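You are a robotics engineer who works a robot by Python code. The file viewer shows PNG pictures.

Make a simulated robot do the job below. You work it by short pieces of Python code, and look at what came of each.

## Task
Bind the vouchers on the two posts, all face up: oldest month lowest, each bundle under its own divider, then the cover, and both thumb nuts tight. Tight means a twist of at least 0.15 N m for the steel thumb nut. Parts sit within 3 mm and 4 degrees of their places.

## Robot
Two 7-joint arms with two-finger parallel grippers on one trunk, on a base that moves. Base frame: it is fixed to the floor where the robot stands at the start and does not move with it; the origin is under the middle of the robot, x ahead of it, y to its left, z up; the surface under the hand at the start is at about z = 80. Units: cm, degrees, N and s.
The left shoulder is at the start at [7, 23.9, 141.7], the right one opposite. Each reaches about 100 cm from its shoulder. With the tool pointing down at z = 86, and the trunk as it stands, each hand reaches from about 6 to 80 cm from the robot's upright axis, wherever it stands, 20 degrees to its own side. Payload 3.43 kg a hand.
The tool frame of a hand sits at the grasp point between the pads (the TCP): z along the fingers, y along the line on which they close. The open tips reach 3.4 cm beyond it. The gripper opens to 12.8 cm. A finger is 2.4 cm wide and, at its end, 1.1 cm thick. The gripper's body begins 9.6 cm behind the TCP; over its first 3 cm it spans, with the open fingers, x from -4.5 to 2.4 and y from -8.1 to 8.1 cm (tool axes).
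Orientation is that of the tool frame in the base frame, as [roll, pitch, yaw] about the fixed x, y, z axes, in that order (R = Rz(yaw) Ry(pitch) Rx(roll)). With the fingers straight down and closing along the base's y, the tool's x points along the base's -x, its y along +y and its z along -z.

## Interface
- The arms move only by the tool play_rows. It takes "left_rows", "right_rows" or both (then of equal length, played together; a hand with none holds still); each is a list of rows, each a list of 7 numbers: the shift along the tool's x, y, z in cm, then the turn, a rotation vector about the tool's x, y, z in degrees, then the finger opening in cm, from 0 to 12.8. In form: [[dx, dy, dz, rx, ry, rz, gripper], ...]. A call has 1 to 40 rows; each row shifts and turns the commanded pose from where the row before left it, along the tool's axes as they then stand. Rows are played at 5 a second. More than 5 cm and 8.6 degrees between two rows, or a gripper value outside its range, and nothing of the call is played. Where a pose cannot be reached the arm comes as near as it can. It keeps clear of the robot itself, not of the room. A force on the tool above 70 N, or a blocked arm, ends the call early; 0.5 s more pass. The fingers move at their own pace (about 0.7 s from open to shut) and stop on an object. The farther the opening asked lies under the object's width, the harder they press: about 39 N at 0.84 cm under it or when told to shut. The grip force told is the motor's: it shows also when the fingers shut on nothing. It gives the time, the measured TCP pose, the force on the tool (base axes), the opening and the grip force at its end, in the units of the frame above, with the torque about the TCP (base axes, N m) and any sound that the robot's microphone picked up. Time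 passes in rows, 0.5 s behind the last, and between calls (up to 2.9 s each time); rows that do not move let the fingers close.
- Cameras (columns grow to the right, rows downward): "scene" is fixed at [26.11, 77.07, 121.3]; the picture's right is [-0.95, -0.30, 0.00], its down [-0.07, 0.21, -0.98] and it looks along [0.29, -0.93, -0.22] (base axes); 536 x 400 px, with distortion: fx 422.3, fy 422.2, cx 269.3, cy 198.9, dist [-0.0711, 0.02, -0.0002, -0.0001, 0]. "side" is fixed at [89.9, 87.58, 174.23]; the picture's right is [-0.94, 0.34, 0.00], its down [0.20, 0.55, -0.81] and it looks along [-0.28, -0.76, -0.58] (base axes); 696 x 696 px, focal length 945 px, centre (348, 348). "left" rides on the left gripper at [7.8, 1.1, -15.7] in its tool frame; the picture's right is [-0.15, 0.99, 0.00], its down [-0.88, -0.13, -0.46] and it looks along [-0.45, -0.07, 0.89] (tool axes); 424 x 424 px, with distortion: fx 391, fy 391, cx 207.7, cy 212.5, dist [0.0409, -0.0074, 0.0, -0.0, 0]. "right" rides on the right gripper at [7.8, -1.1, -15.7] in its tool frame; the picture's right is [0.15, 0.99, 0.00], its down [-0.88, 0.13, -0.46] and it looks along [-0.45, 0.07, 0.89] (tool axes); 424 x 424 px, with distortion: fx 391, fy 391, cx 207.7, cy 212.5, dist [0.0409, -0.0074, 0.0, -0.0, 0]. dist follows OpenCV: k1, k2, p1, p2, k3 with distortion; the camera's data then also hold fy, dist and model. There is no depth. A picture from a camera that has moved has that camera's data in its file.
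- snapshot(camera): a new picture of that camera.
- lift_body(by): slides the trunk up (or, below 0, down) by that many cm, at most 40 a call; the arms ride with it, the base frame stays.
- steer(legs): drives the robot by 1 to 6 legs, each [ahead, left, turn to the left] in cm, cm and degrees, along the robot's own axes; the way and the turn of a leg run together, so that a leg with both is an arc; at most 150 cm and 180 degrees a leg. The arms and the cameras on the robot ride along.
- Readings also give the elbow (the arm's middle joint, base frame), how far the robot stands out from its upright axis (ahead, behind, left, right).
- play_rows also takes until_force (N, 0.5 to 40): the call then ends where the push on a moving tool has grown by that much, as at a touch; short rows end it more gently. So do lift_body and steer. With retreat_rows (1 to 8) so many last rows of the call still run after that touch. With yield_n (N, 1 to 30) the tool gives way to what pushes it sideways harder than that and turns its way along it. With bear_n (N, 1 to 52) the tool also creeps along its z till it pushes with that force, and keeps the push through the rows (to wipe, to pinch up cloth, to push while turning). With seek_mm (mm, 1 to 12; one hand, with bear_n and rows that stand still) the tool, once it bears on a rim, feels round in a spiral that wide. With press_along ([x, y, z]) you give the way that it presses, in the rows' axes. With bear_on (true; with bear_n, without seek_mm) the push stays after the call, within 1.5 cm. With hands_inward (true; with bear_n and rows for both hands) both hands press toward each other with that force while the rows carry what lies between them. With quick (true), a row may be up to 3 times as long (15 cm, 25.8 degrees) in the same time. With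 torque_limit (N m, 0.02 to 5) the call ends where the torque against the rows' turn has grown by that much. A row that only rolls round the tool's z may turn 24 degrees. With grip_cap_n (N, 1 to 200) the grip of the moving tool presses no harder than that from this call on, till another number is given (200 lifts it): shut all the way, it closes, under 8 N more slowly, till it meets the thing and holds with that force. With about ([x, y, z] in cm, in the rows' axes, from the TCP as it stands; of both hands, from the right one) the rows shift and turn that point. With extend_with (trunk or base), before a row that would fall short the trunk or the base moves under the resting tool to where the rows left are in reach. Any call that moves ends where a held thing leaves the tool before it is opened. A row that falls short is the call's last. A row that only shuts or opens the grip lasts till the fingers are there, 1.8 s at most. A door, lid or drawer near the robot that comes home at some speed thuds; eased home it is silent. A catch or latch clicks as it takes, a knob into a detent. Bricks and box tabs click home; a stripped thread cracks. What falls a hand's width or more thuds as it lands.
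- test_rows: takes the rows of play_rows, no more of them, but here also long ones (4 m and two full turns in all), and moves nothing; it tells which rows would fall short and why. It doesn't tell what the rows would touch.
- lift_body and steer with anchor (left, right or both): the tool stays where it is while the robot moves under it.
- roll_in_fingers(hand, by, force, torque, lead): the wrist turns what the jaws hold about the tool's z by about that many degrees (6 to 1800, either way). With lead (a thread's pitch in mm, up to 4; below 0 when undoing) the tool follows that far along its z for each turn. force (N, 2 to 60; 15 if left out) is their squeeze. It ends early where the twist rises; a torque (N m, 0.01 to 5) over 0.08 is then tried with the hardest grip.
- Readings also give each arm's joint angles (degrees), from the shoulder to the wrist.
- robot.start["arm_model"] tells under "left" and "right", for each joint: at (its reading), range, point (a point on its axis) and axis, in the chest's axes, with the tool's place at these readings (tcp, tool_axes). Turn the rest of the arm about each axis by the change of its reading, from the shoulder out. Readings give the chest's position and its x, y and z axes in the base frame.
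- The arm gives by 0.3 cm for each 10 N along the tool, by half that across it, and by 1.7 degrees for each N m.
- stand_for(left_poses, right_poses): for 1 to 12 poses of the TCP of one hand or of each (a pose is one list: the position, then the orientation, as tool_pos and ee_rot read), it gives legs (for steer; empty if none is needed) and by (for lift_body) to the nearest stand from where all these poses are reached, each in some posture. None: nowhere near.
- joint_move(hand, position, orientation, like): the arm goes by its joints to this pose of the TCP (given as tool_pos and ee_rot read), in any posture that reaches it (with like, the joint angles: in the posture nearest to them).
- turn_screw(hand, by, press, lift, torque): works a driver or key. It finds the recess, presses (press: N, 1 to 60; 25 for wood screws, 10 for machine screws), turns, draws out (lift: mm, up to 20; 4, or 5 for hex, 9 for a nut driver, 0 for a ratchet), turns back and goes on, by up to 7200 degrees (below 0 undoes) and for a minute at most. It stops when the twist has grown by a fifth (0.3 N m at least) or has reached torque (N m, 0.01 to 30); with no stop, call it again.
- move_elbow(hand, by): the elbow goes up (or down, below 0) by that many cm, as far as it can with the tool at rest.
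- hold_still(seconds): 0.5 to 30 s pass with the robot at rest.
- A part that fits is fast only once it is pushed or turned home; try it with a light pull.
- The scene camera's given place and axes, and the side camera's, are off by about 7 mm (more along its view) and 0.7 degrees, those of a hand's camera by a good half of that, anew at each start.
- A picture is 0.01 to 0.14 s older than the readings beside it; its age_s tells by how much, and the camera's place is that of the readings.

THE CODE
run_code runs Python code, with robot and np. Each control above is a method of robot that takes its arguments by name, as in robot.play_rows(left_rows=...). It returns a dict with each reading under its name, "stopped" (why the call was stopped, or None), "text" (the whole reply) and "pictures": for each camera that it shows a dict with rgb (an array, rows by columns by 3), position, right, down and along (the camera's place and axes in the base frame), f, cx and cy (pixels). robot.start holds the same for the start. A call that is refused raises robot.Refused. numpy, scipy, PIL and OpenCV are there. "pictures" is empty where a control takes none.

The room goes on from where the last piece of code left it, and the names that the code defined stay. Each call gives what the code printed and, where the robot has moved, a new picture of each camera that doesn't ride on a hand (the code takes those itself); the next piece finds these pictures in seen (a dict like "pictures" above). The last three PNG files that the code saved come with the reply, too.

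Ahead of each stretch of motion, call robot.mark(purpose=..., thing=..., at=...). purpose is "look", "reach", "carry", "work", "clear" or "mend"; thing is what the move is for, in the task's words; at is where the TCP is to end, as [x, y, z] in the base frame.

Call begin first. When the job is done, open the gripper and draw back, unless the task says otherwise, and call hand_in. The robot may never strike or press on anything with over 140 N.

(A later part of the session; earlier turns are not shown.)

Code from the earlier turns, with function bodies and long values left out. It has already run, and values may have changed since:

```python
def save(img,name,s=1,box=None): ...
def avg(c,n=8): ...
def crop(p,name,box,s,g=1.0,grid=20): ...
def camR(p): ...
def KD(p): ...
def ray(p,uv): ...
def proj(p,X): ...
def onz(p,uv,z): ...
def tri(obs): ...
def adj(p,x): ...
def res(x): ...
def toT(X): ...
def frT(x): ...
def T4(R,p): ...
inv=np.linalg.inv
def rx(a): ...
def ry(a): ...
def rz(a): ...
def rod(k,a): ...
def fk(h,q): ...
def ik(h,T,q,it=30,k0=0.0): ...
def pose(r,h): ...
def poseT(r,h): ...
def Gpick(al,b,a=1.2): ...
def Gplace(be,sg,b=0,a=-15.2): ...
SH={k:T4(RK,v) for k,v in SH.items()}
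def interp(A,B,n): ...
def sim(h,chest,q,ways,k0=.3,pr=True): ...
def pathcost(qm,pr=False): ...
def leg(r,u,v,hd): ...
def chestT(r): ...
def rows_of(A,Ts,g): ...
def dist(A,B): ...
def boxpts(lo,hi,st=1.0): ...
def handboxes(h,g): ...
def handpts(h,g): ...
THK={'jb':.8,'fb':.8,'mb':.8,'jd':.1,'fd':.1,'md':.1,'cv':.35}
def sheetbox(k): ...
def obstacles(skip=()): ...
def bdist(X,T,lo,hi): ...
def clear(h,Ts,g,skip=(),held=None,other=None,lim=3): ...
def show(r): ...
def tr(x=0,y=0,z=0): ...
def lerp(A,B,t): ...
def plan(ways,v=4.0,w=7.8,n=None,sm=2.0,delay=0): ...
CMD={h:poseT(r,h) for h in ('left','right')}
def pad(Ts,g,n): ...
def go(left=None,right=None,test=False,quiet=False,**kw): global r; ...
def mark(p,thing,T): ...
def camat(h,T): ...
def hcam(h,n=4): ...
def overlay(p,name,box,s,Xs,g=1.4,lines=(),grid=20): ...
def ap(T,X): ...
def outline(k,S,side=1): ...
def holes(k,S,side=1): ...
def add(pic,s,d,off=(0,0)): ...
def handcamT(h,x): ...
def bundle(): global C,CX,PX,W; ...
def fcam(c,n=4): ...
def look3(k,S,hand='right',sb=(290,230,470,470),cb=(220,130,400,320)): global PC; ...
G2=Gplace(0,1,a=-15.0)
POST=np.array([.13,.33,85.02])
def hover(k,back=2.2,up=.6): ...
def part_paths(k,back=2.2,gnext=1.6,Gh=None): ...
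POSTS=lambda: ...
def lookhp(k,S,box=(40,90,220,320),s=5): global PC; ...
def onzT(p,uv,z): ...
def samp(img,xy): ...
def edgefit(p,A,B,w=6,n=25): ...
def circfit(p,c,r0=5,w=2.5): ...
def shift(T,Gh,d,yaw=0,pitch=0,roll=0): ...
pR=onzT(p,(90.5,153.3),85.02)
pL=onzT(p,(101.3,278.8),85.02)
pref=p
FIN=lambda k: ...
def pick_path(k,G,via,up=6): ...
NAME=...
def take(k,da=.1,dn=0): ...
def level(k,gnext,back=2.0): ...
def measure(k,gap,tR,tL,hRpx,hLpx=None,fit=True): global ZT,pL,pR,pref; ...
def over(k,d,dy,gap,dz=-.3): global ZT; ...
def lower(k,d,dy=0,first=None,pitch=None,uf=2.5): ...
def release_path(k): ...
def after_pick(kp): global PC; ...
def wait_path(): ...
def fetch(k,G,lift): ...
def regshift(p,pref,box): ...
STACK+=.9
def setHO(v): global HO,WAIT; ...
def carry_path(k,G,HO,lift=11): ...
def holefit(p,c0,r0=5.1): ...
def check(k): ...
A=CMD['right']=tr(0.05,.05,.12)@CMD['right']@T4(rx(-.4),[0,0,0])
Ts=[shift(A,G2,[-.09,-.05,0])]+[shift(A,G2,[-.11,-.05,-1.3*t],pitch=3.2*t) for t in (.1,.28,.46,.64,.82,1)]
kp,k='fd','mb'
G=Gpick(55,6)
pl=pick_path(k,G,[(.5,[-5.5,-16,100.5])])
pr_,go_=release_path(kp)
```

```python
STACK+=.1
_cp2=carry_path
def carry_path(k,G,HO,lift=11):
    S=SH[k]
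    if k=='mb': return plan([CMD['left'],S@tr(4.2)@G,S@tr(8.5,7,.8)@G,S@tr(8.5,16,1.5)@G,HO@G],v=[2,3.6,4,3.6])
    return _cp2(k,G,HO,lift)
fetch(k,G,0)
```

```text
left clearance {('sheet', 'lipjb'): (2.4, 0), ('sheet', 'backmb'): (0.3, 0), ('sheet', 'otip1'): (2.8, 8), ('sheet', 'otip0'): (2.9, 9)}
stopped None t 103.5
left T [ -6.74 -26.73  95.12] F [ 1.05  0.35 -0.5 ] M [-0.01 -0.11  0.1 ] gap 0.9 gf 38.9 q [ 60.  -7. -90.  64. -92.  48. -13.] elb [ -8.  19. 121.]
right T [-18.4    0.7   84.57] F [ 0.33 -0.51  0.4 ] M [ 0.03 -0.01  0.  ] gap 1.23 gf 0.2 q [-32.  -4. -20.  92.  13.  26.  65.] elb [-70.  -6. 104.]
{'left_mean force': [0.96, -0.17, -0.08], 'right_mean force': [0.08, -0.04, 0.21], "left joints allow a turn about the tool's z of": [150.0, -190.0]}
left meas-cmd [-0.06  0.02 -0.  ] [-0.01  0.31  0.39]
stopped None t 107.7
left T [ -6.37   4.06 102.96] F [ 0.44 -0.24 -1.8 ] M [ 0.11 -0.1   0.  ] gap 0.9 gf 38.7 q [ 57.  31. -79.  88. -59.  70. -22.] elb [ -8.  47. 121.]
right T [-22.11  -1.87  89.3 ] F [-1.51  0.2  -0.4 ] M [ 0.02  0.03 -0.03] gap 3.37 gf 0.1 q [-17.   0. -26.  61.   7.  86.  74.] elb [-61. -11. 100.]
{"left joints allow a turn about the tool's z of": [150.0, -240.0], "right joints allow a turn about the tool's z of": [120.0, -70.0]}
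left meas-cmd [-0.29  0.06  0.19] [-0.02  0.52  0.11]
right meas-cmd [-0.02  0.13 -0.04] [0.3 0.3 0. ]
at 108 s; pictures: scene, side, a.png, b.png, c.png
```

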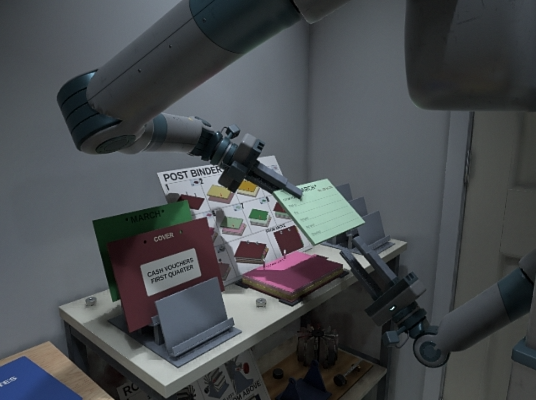

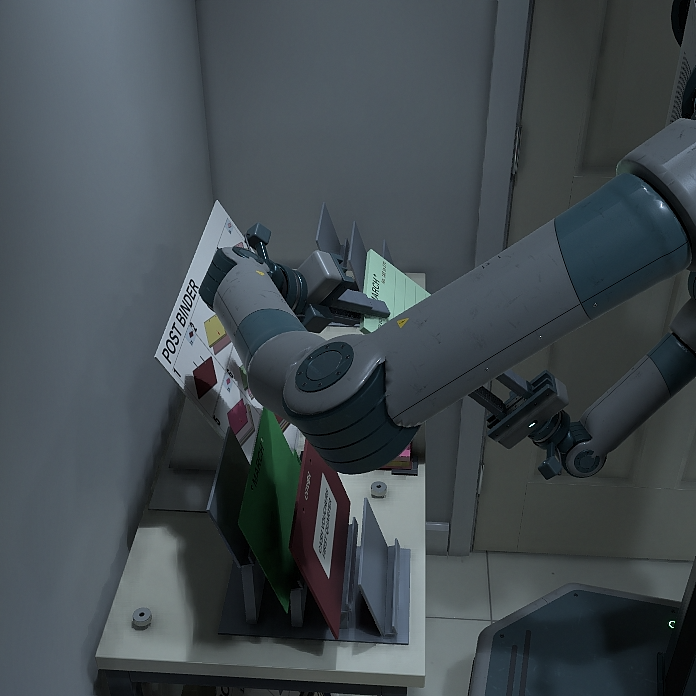

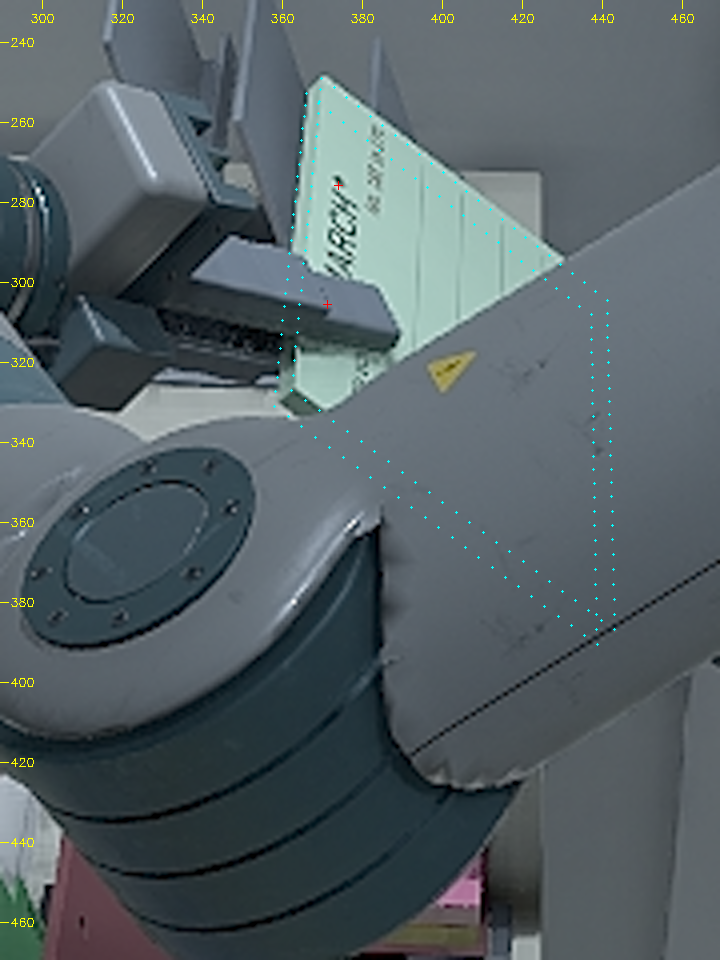

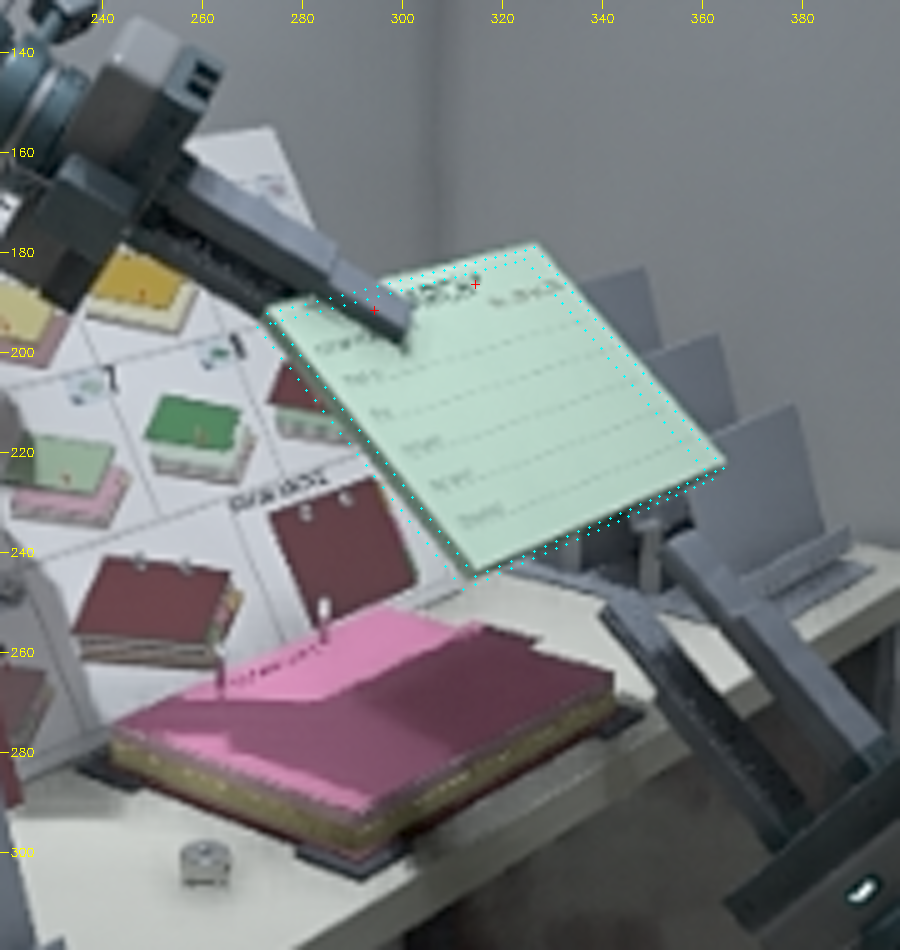

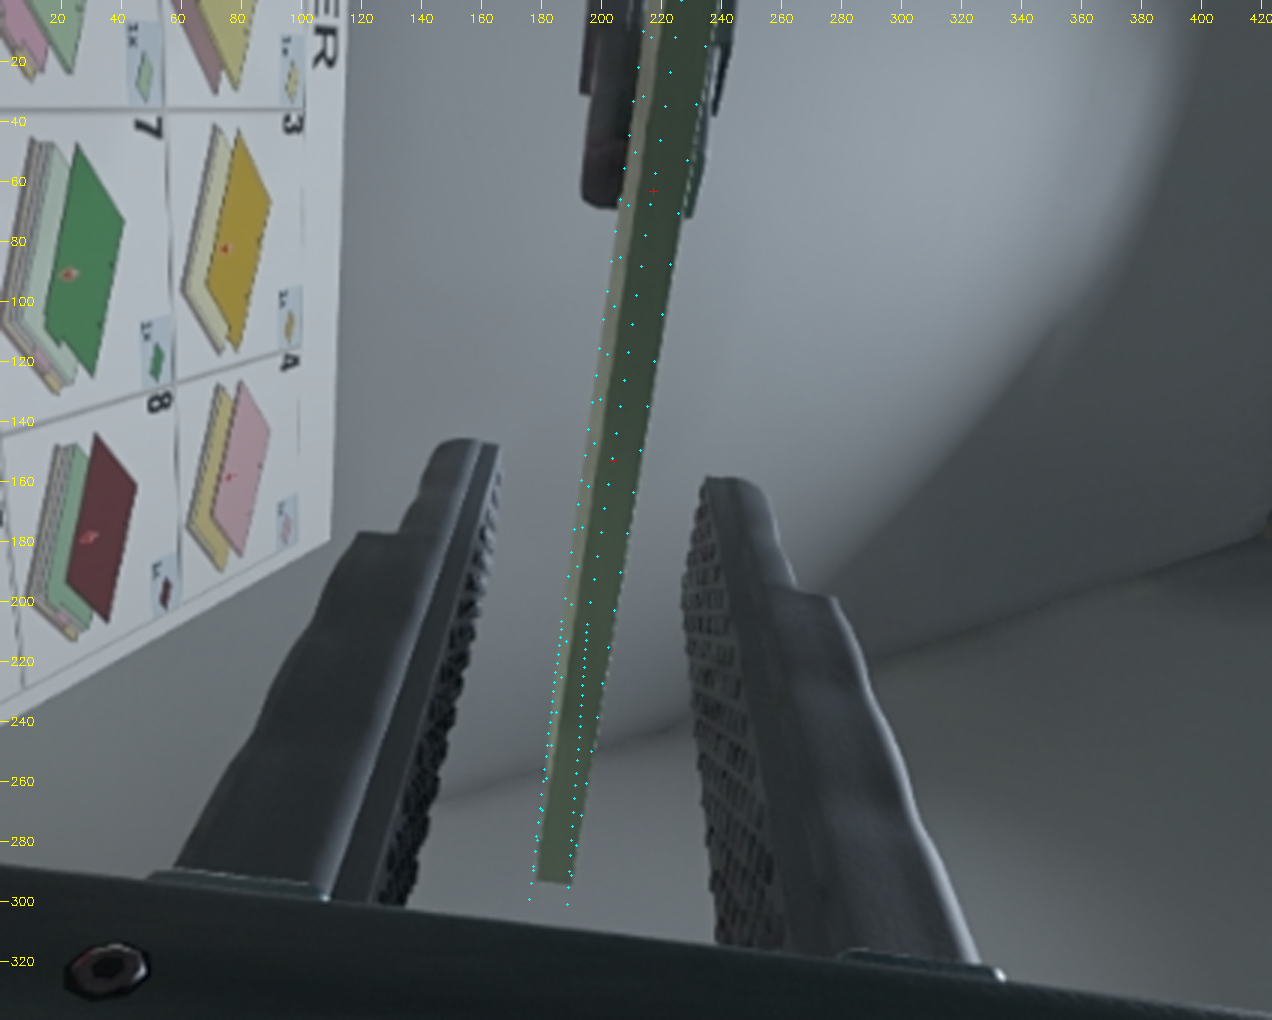

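```python
PIT=dict(mb=2,md=7,cv=7)
def hover(k,back=2.2,up=.6):return T4(ry(PIT[k]),[POST[0]-back,POST[1]+.12,POST[2]+up+THK[k]/2+(.15 if PIT[k]>3 else .05)])
if take(k,.15,.12): level(k,1.6)
crop(PC['right'],'c.png',(150,30,240,80),12,1.3,10);
```

```text
stopped None t 109.6
left T [ -6.32   4.08 102.82] F [ 2.98 -0.32 -4.3 ] M [ 0.23 -0.51  0.11] gap 0.9 gf 39.1 q [ 57.  31. -79.  89. -59.  69. -22.] elb [ -8.  47. 122.]
right T [-18.25  -2.05  92.5 ] F [-1.95 -0.54  2.2 ] M [ 0.04 -0.19  0.1 ] gap 0.84 gf 39.0 q [-16.   1. -26.  69.   8.  79.  73.] elb [-60. -11. 100.]
{"right joints allow a turn about the tool's z of": [120.0, -60.0]}
right meas-cmd [ 0.2  -0.05 -0.05] [-0.1 -0.2  0. ]
left clearance {}
right clearance {('sheet', 'otip0'): (0.9, 0), ('sheet', 'otip1'): (1.2, 1), ('sheet', 'ofin0'): (0.9, 0), ('sheet', 'ofin1'): (1.2, 0), ('sheet', 'posts'): (1.0, 11)}
stopped None t 113.4
left T [-6.51  2.   94.33] F [ 0.64  0.28 -0.3 ] M [-0.02  0.01  0.01] gap 1.6 gf 0.0 q [ 56.  32. -89. 100. -94.  49. -16.] elb [ -8.  47. 121.]
right T [-16.79   0.37  86.78] F [ 0.72  0.1  -0.2 ] M [-0.04  0.18 -0.01] gap 0.84 gf 38.8 q [-32.  -5. -19.  96.  13.  23.  64.] elb [-70.  -6. 104.]
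{"left joints allow a turn about the tool's z of": [150.0, -190.0], "right joints allow a turn about the tool's z of": [150.0, -10.0]}
left meas-cmd [-0.31 -0.    0.33] [ 0.02  0.66 -0.13]
right meas-cmd [ 0.07 -0.08 -0.16] [0.2 0.6 0. ]
at 113 s; pictures: scene, side, a.png, b.png, c.png
```

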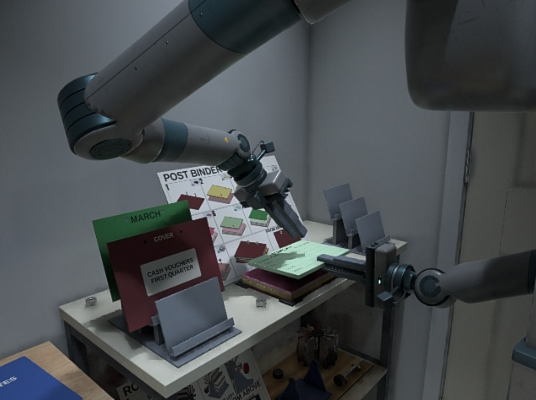

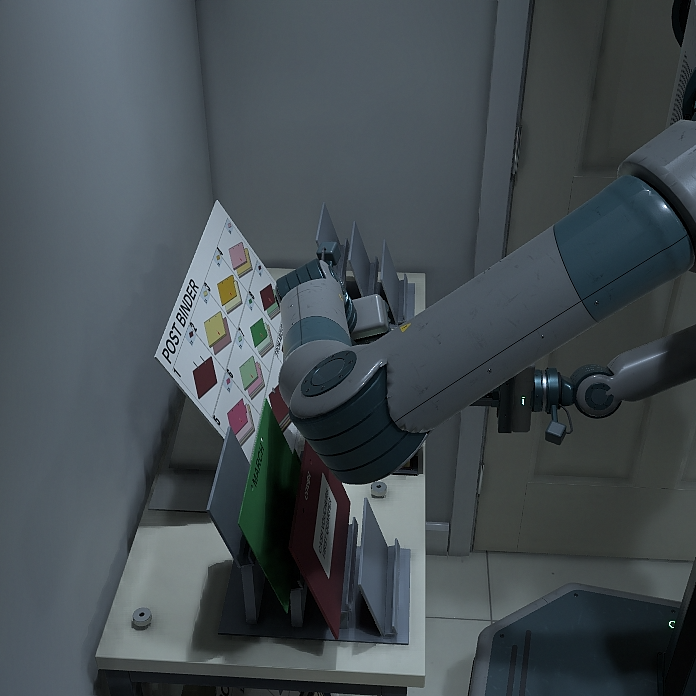

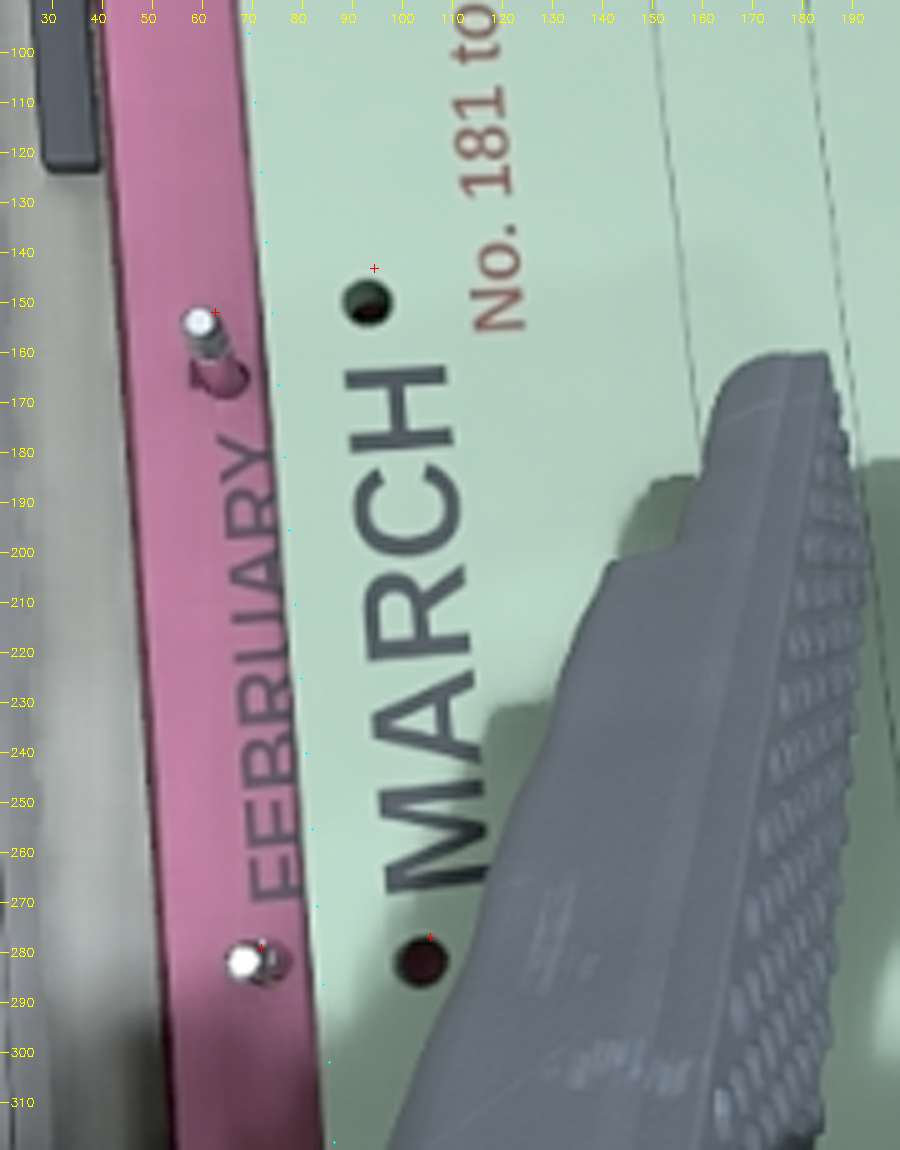

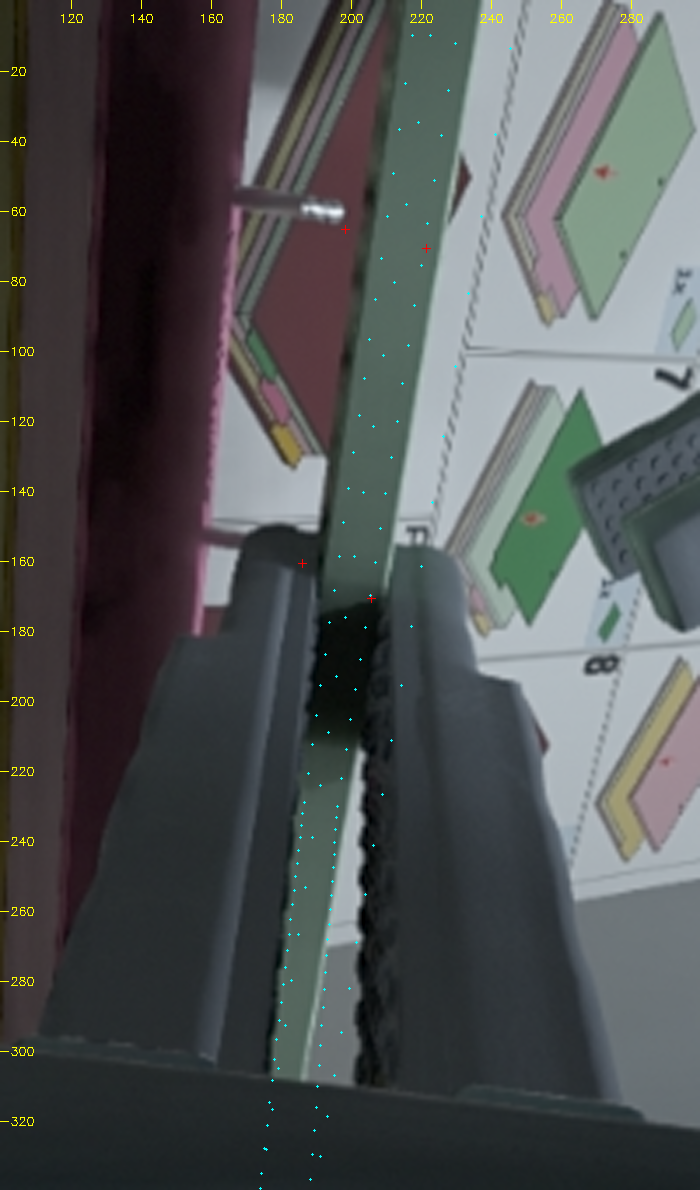

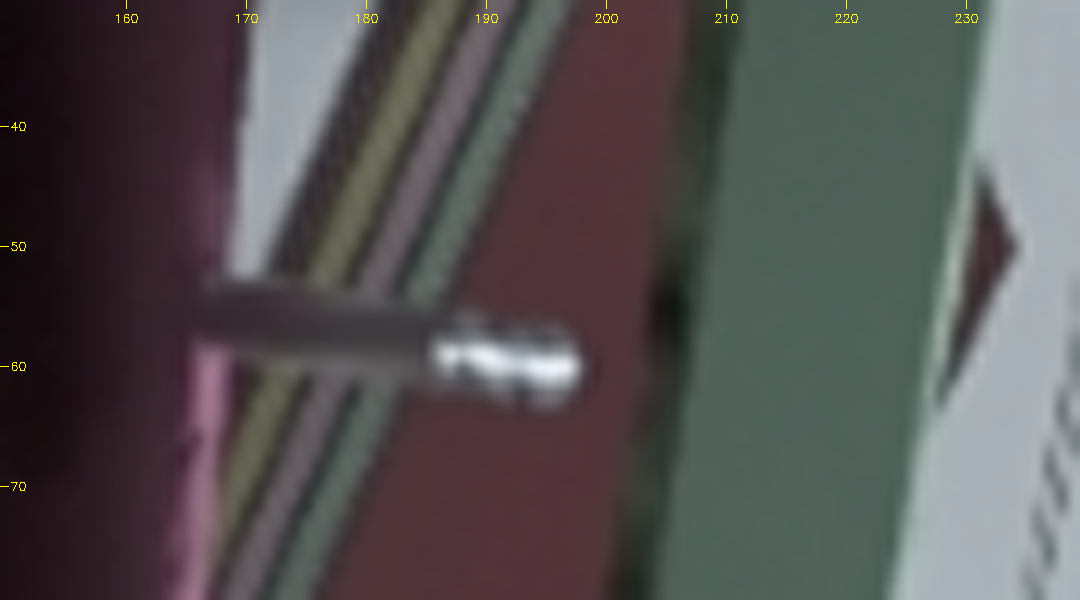

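```python
def measure2(k,gap,tR,tL,hRpx,hLpx):
    global pref,pR,pL,ZT
    p=pref=PC['left'];ZT=POST[2]+gap+THK[k]
    tR,a=circfit(p,tR,2.6,1.2);tL,b=circfit(p,tL,2.8,1.2);print('tips',tR,a,tL,b)
    pR=onzT(p,tR,POST[2]);pL=onzT(p,tL,POST[2]);print(pR,pL);D=[]
    for P_,c in ((pL,hLpx),(pR,hRpx)):
        c,rr=circfit(p,c);D.append((P_-onzT(p,c,ZT))[:2]);print(c,rr,D[-1])
    d=np.mean(D,0);dy=np.degrees(-(D[0][0]-D[1][0])/8);print('move',d,dy);return d,dy
d,dy=measure2(k,.5,(59.3,154),(68,281.8),(93,150),(103.8,282))
if abs(dy)<.4:dy=0
if abs(d[0]-2)<.4 and abs(d[1])<.7 and abs(dy)<1.5: d,dy=over(k,d+[.02,0],dy,.5,dz=-.1)
```

```text
tips [ 59.44 153.87] 2.4683535143007216 [ 68.3  281.91] 2.7959474335017145
[ 0.33 -3.56 85.02] [ 0.34  4.47 85.02]
[103.77 281.98] 5.349793748158541 [ 2.07 -0.26]
[ 93.06 150.08] 4.929283755974441 [ 2.07 -0.29]
move [ 2.07 -0.27] -0.0007972699404211833
stopped None t 114.6
left T [-6.5   1.99 94.33] F [ 0.63  0.06 -0.4 ] M [-0.01 -0.04  0.01] gap 1.6 gf 0.1 q [ 56.  32. -89. 100. -94.  49. -16.] elb [ -8.  47. 121.]
right T [-14.83   0.14  86.71] F [ 0.39 -1.14  0.6 ] M [-0.04  0.22  0.02] gap 0.84 gf 39.1 q [-29.  -5. -19.  95.  14.  21.  64.] elb [-68.  -6. 103.]
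{"right joints allow a turn about the tool's z of": [150.0, -20.0]}
right meas-cmd [-0.05 -0.03 -0.13] [0.2 0.6 0. ]
[ 66.3  282.17] [ 66.98 280.95] 5.64 [0.04 0.06]
[ 57.05 147.34] [ 57.48 146.61] 5.34 [0.03 0.04]
reg [0.32 0.04] 0.9650904252620253 move [0.03 0.05] -0.09140436339437584
at 115 s; pictures: scene, side, a.png, b.png, c.png
```

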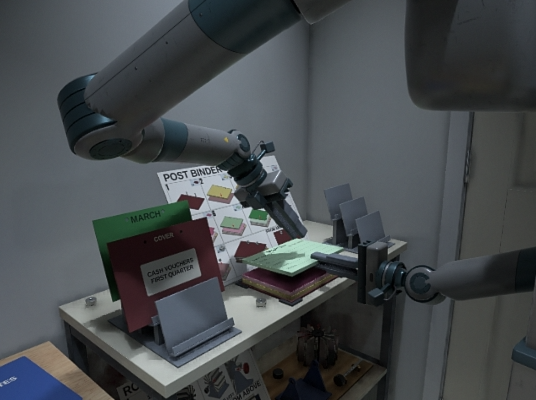

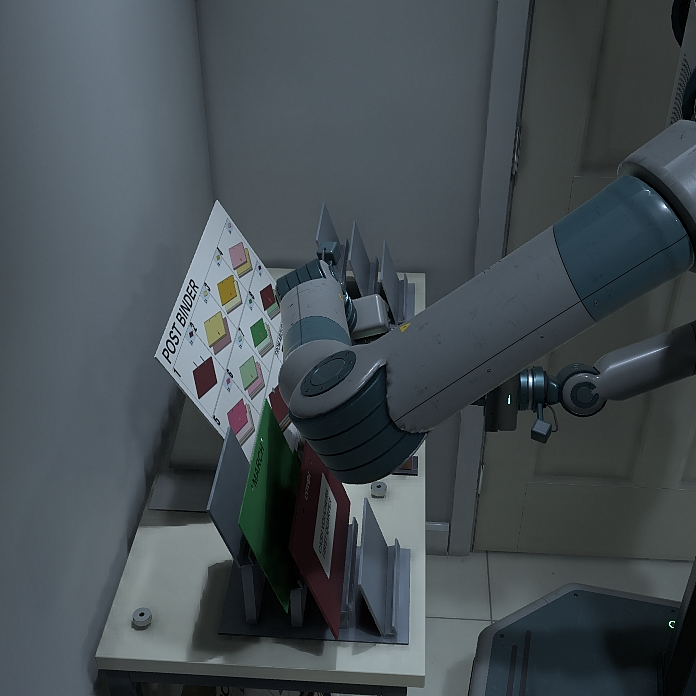

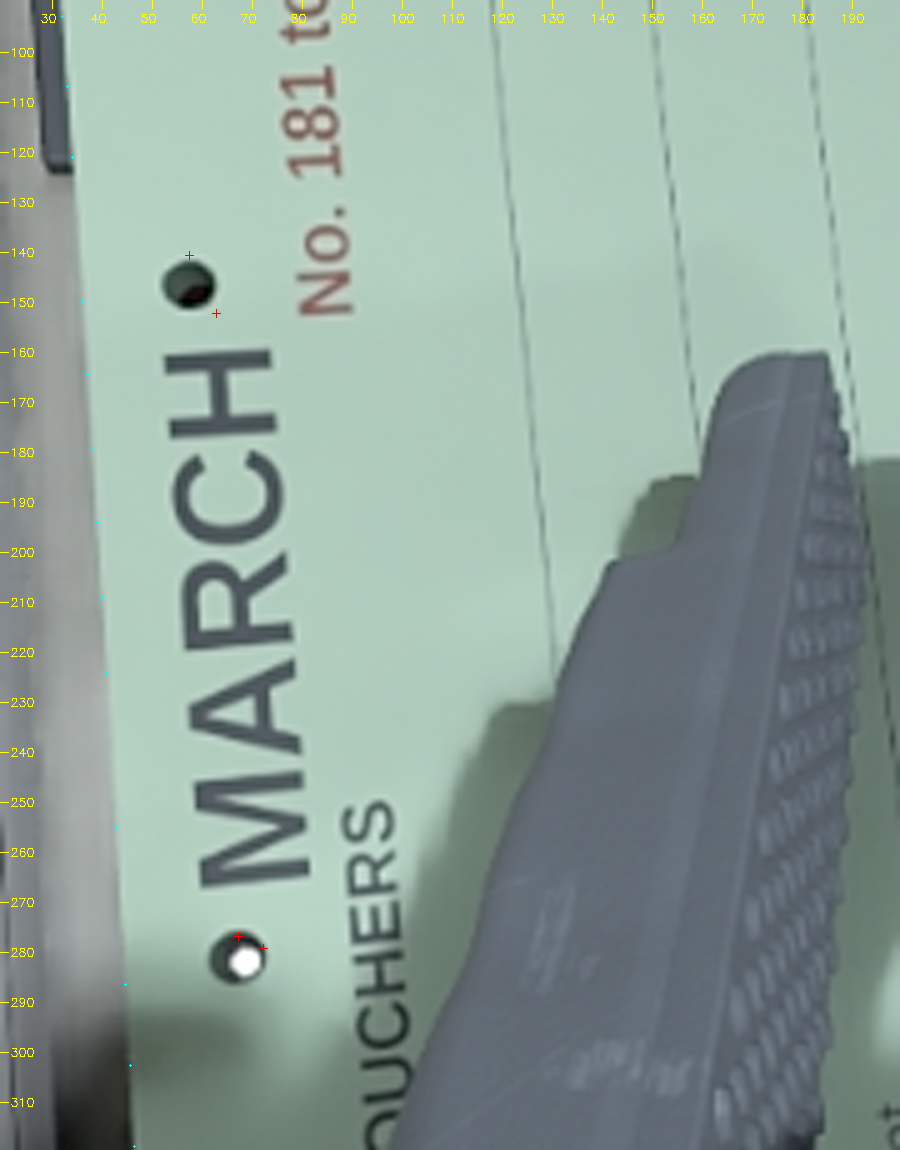

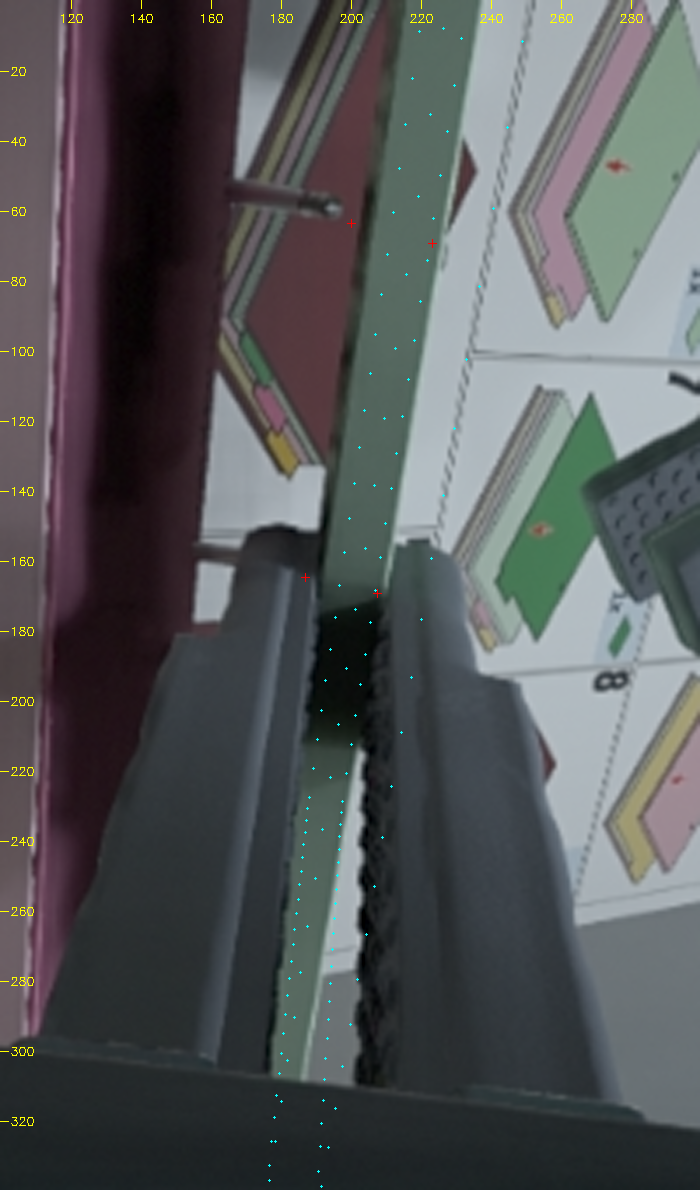

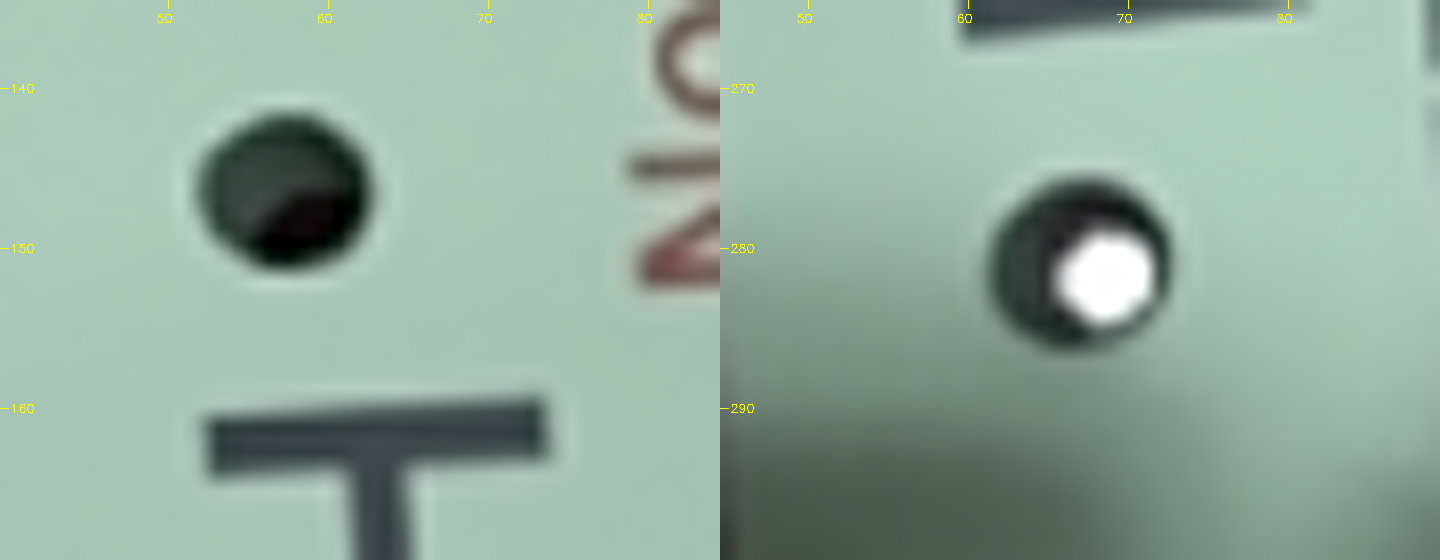

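```python
def lower2(k,d,dy=0,uf=5):
    A=CMD['right'];op=THK[k]+.7 if k[1]=='b' else 1.2
    ztcp=STACK+.25+1.1+op/2+3.4*np.sin(np.radians(PIT[k]));tot=A[2,3]-ztcp;print('total',tot,'ztcp',ztcp)
    zs=np.r_[.03,np.linspace(.2,tot,int(np.ceil(tot/.28)))]
    Ts=[shift(A,G2,[d[0],d[1],-z],yaw=dy) for z in zs]
    mark('carry',NAME[k],Ts[-1]);go(right=(Ts,0),until_force=uf)
    lookhp(k,CMD['right']@inv(G2),box=(20,90,200,320));crop(PC['scene'],'c.png',(230,220,430,330),6,1.4)
lower2(k,[.04,.05])
```

```text
total 2.094834161749006 ztcp 84.7486582887885
stopped None t 116.9
left T [-6.53  2.01 94.34] F [-0.82  0.62 -0.3 ] M [ 0.01 -0.01  0.  ] gap 1.6 gf 0.1 q [ 56.  32. -89. 100. -94.  49. -16.] elb [ -8.  47. 121.]
right T [-14.76   0.33  84.88] F [-2.27  0.2   3.8 ] M [-0.07 -0.65 -0.03] gap 0.84 gf 39.0 q [-27.  -4. -20.  89.  14.  27.  65.] elb [-67.  -7. 103.]
{"right joints allow a turn about the tool's z of": [140.0, -20.0]}
right meas-cmd [-0.02  0.1   0.13] [-0. -1. -0.]
at 117 s; pictures: scene, side, a.png, b.png, c.png
```

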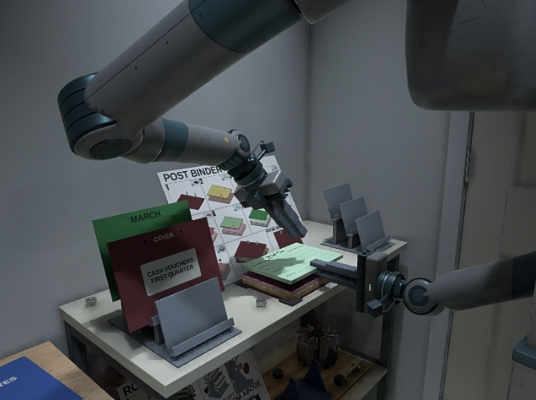

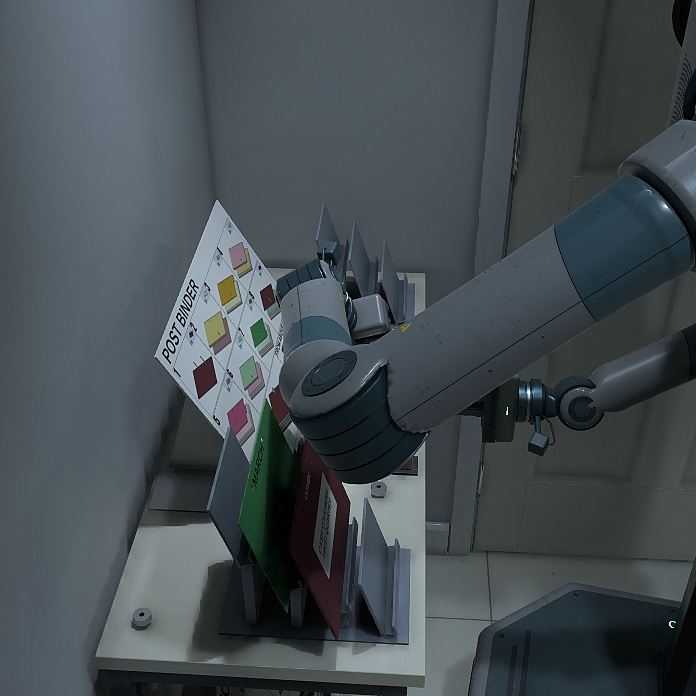

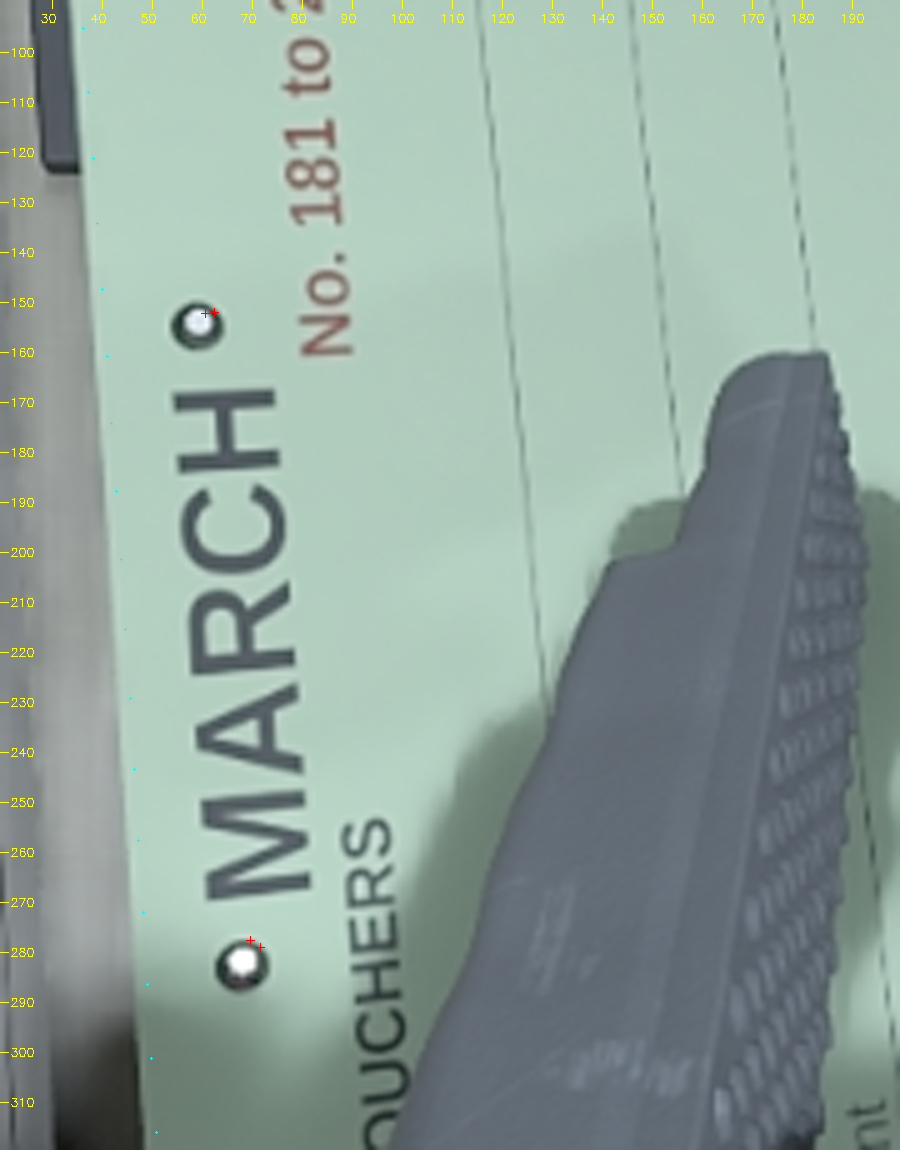

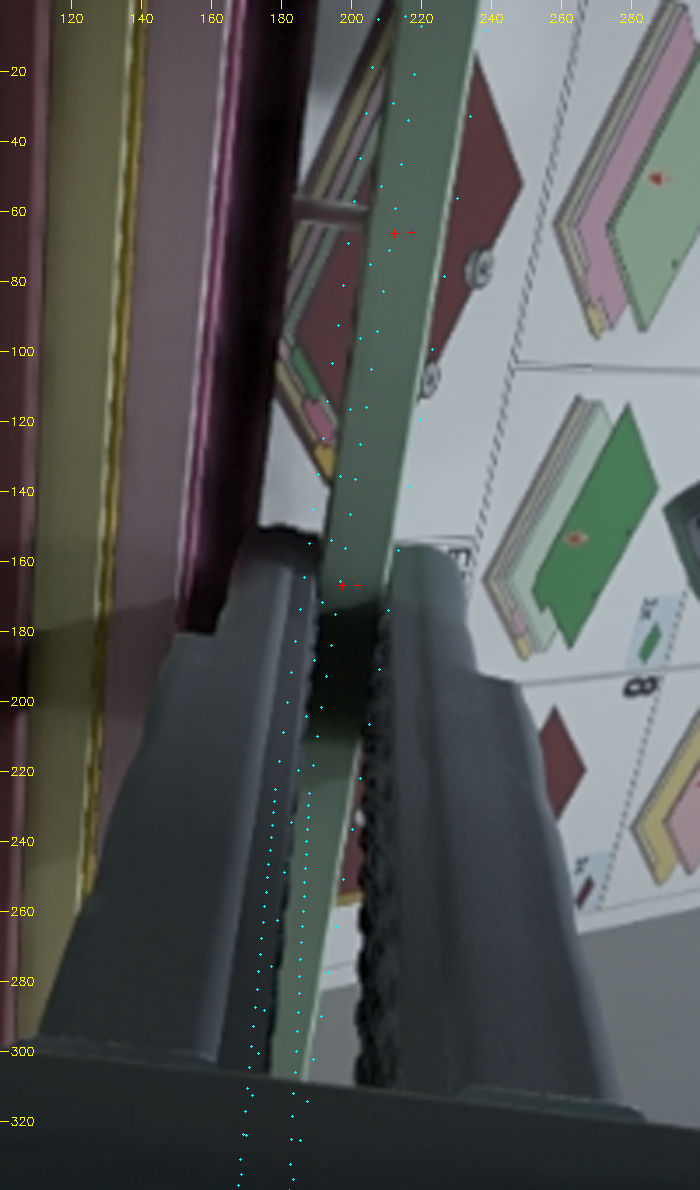

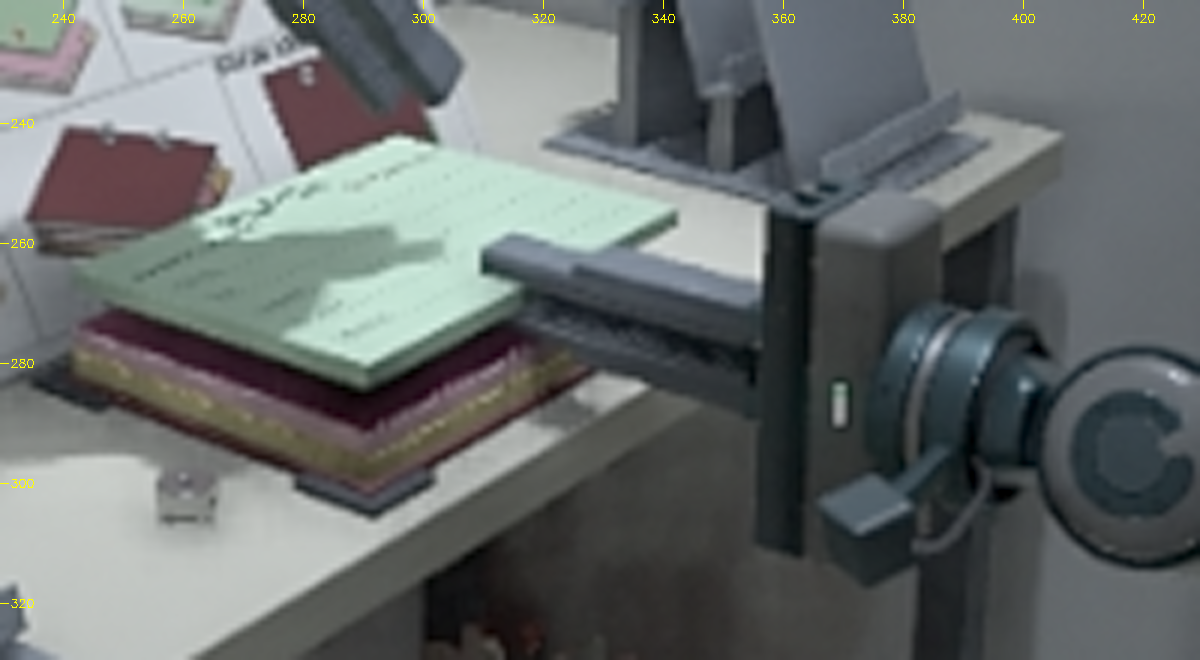

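```python
A=CMD['right']
go(right=([shift(A,G2,[-.05,-.06,0]),shift(A,G2,[-.09,-.11,0])],0))
lookhp(k,CMD['right']@inv(G2),box=(20,90,200,320))
```

```text
stopped None t 117.4
left T [-6.52  2.01 94.33] F [ 0.4  -0.15  0.7 ] M [-0.03  0.03  0.03] gap 1.6 gf 0.1 q [ 56.  32. -89. 100. -94.  49. -16.] elb [ -8.  47. 121.]
right T [-14.75   0.32  84.86] F [-0.47  1.54  3.4 ] M [-0.11 -0.63  0.07] gap 0.84 gf 39.1 q [-27.  -4. -20.  89.  14.  27.  65.] elb [-67.  -7. 103.]
{"right joints allow a turn about the tool's z of": [140.0, -20.0]}
right meas-cmd [0.07 0.2  0.11] [-0. -1. -0.]
at 117 s; pictures: scene, side, a.png, b.png
```

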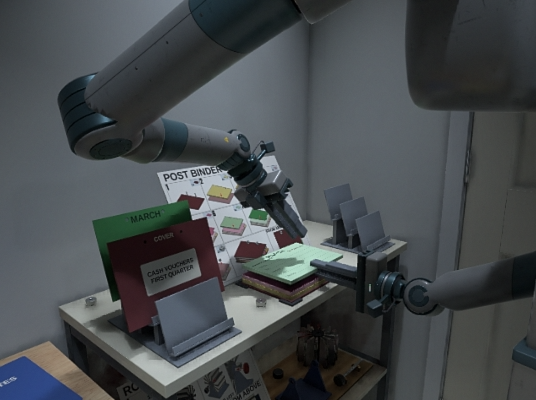

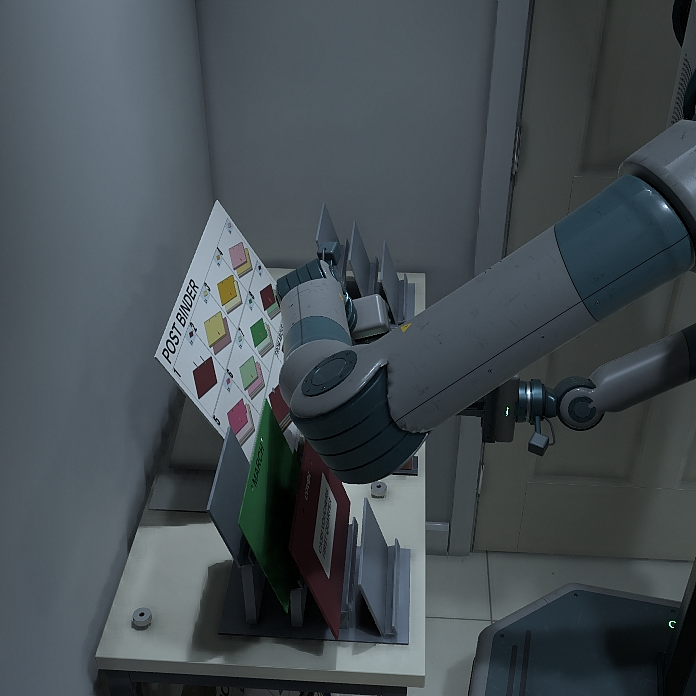

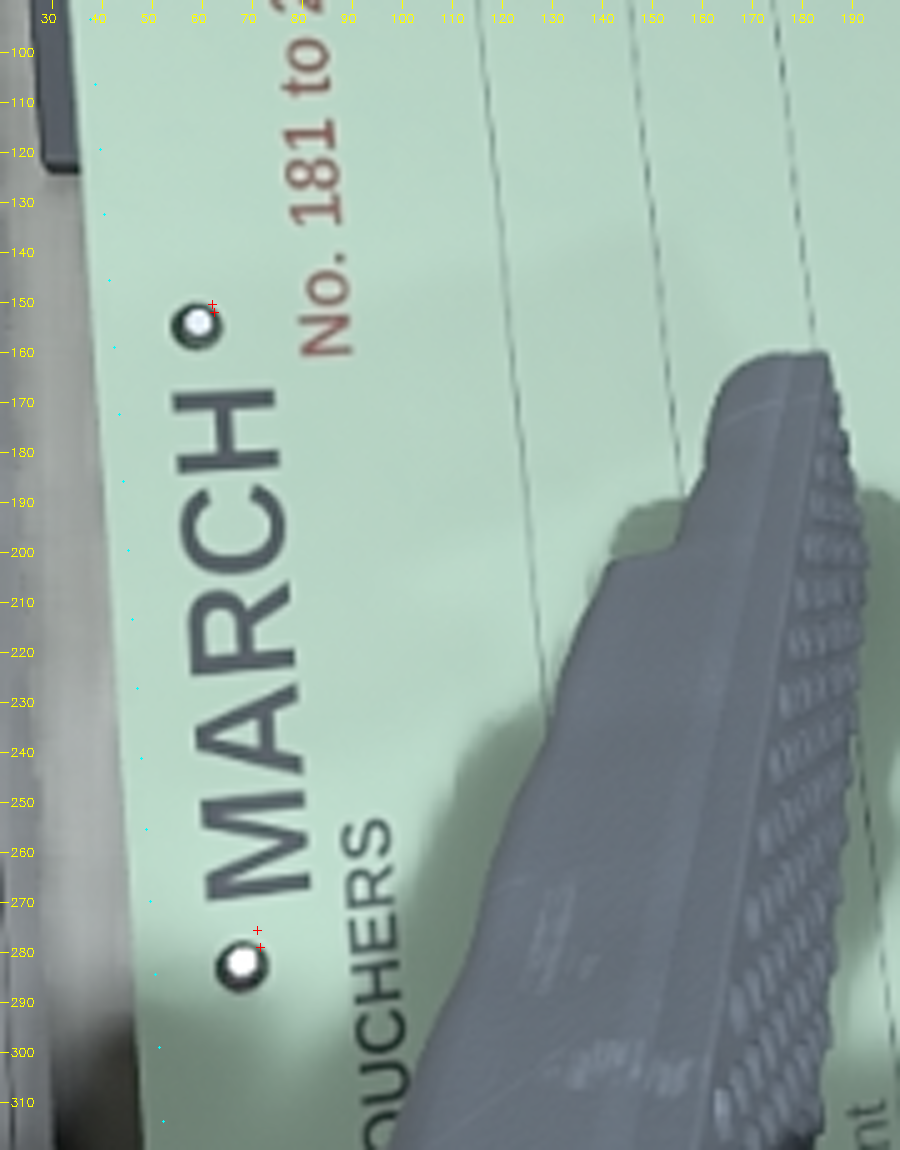

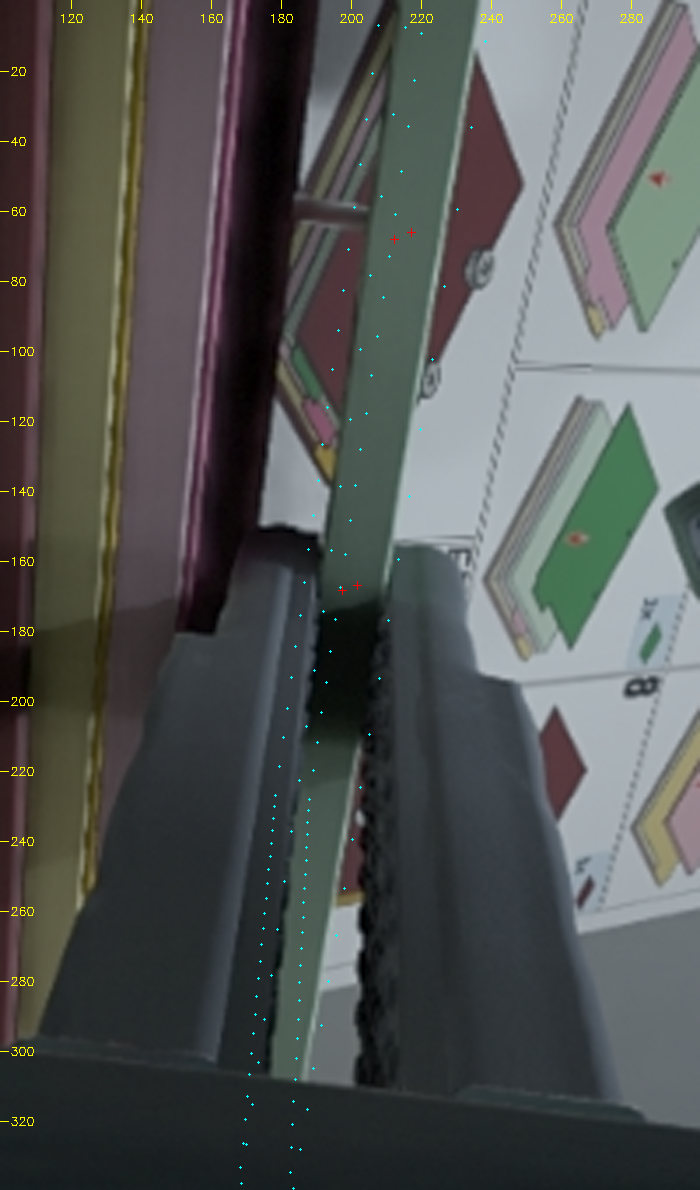

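```python
A=CMD['right'];mark('mend',NAME[k],A)
go(right=([shift(A,G2,[-.04,-.01,z]) for z in (.4,.7,.7,.5,.25,0)],0))
lookhp(k,CMD['right']@inv(G2),box=(20,90,200,320))
```

```text
stopped None t 119.1
left T [-6.47  2.   94.32] F [-0.27 -0.12 -0.5 ] M [ 0.01 -0.05 -0.02] gap 1.6 gf 0.0 q [ 56.  32. -89. 100. -94.  49. -16.] elb [ -8.  47. 121.]
right T [-14.79   0.14  84.75] F [ 2.17 -0.46 -0.1 ] M [0.01 0.12 0.01] gap 0.84 gf 39.0 q [-28.  -4. -19.  90.  14.  25.  65.] elb [-67.  -6. 103.]
{"right joints allow a turn about the tool's z of": [140.0, -20.0]}
right meas-cmd [0.07 0.03 0.  ] [0.4 0.6 0. ]
at 119 s; pictures: scene, side, a.png, b.png
```

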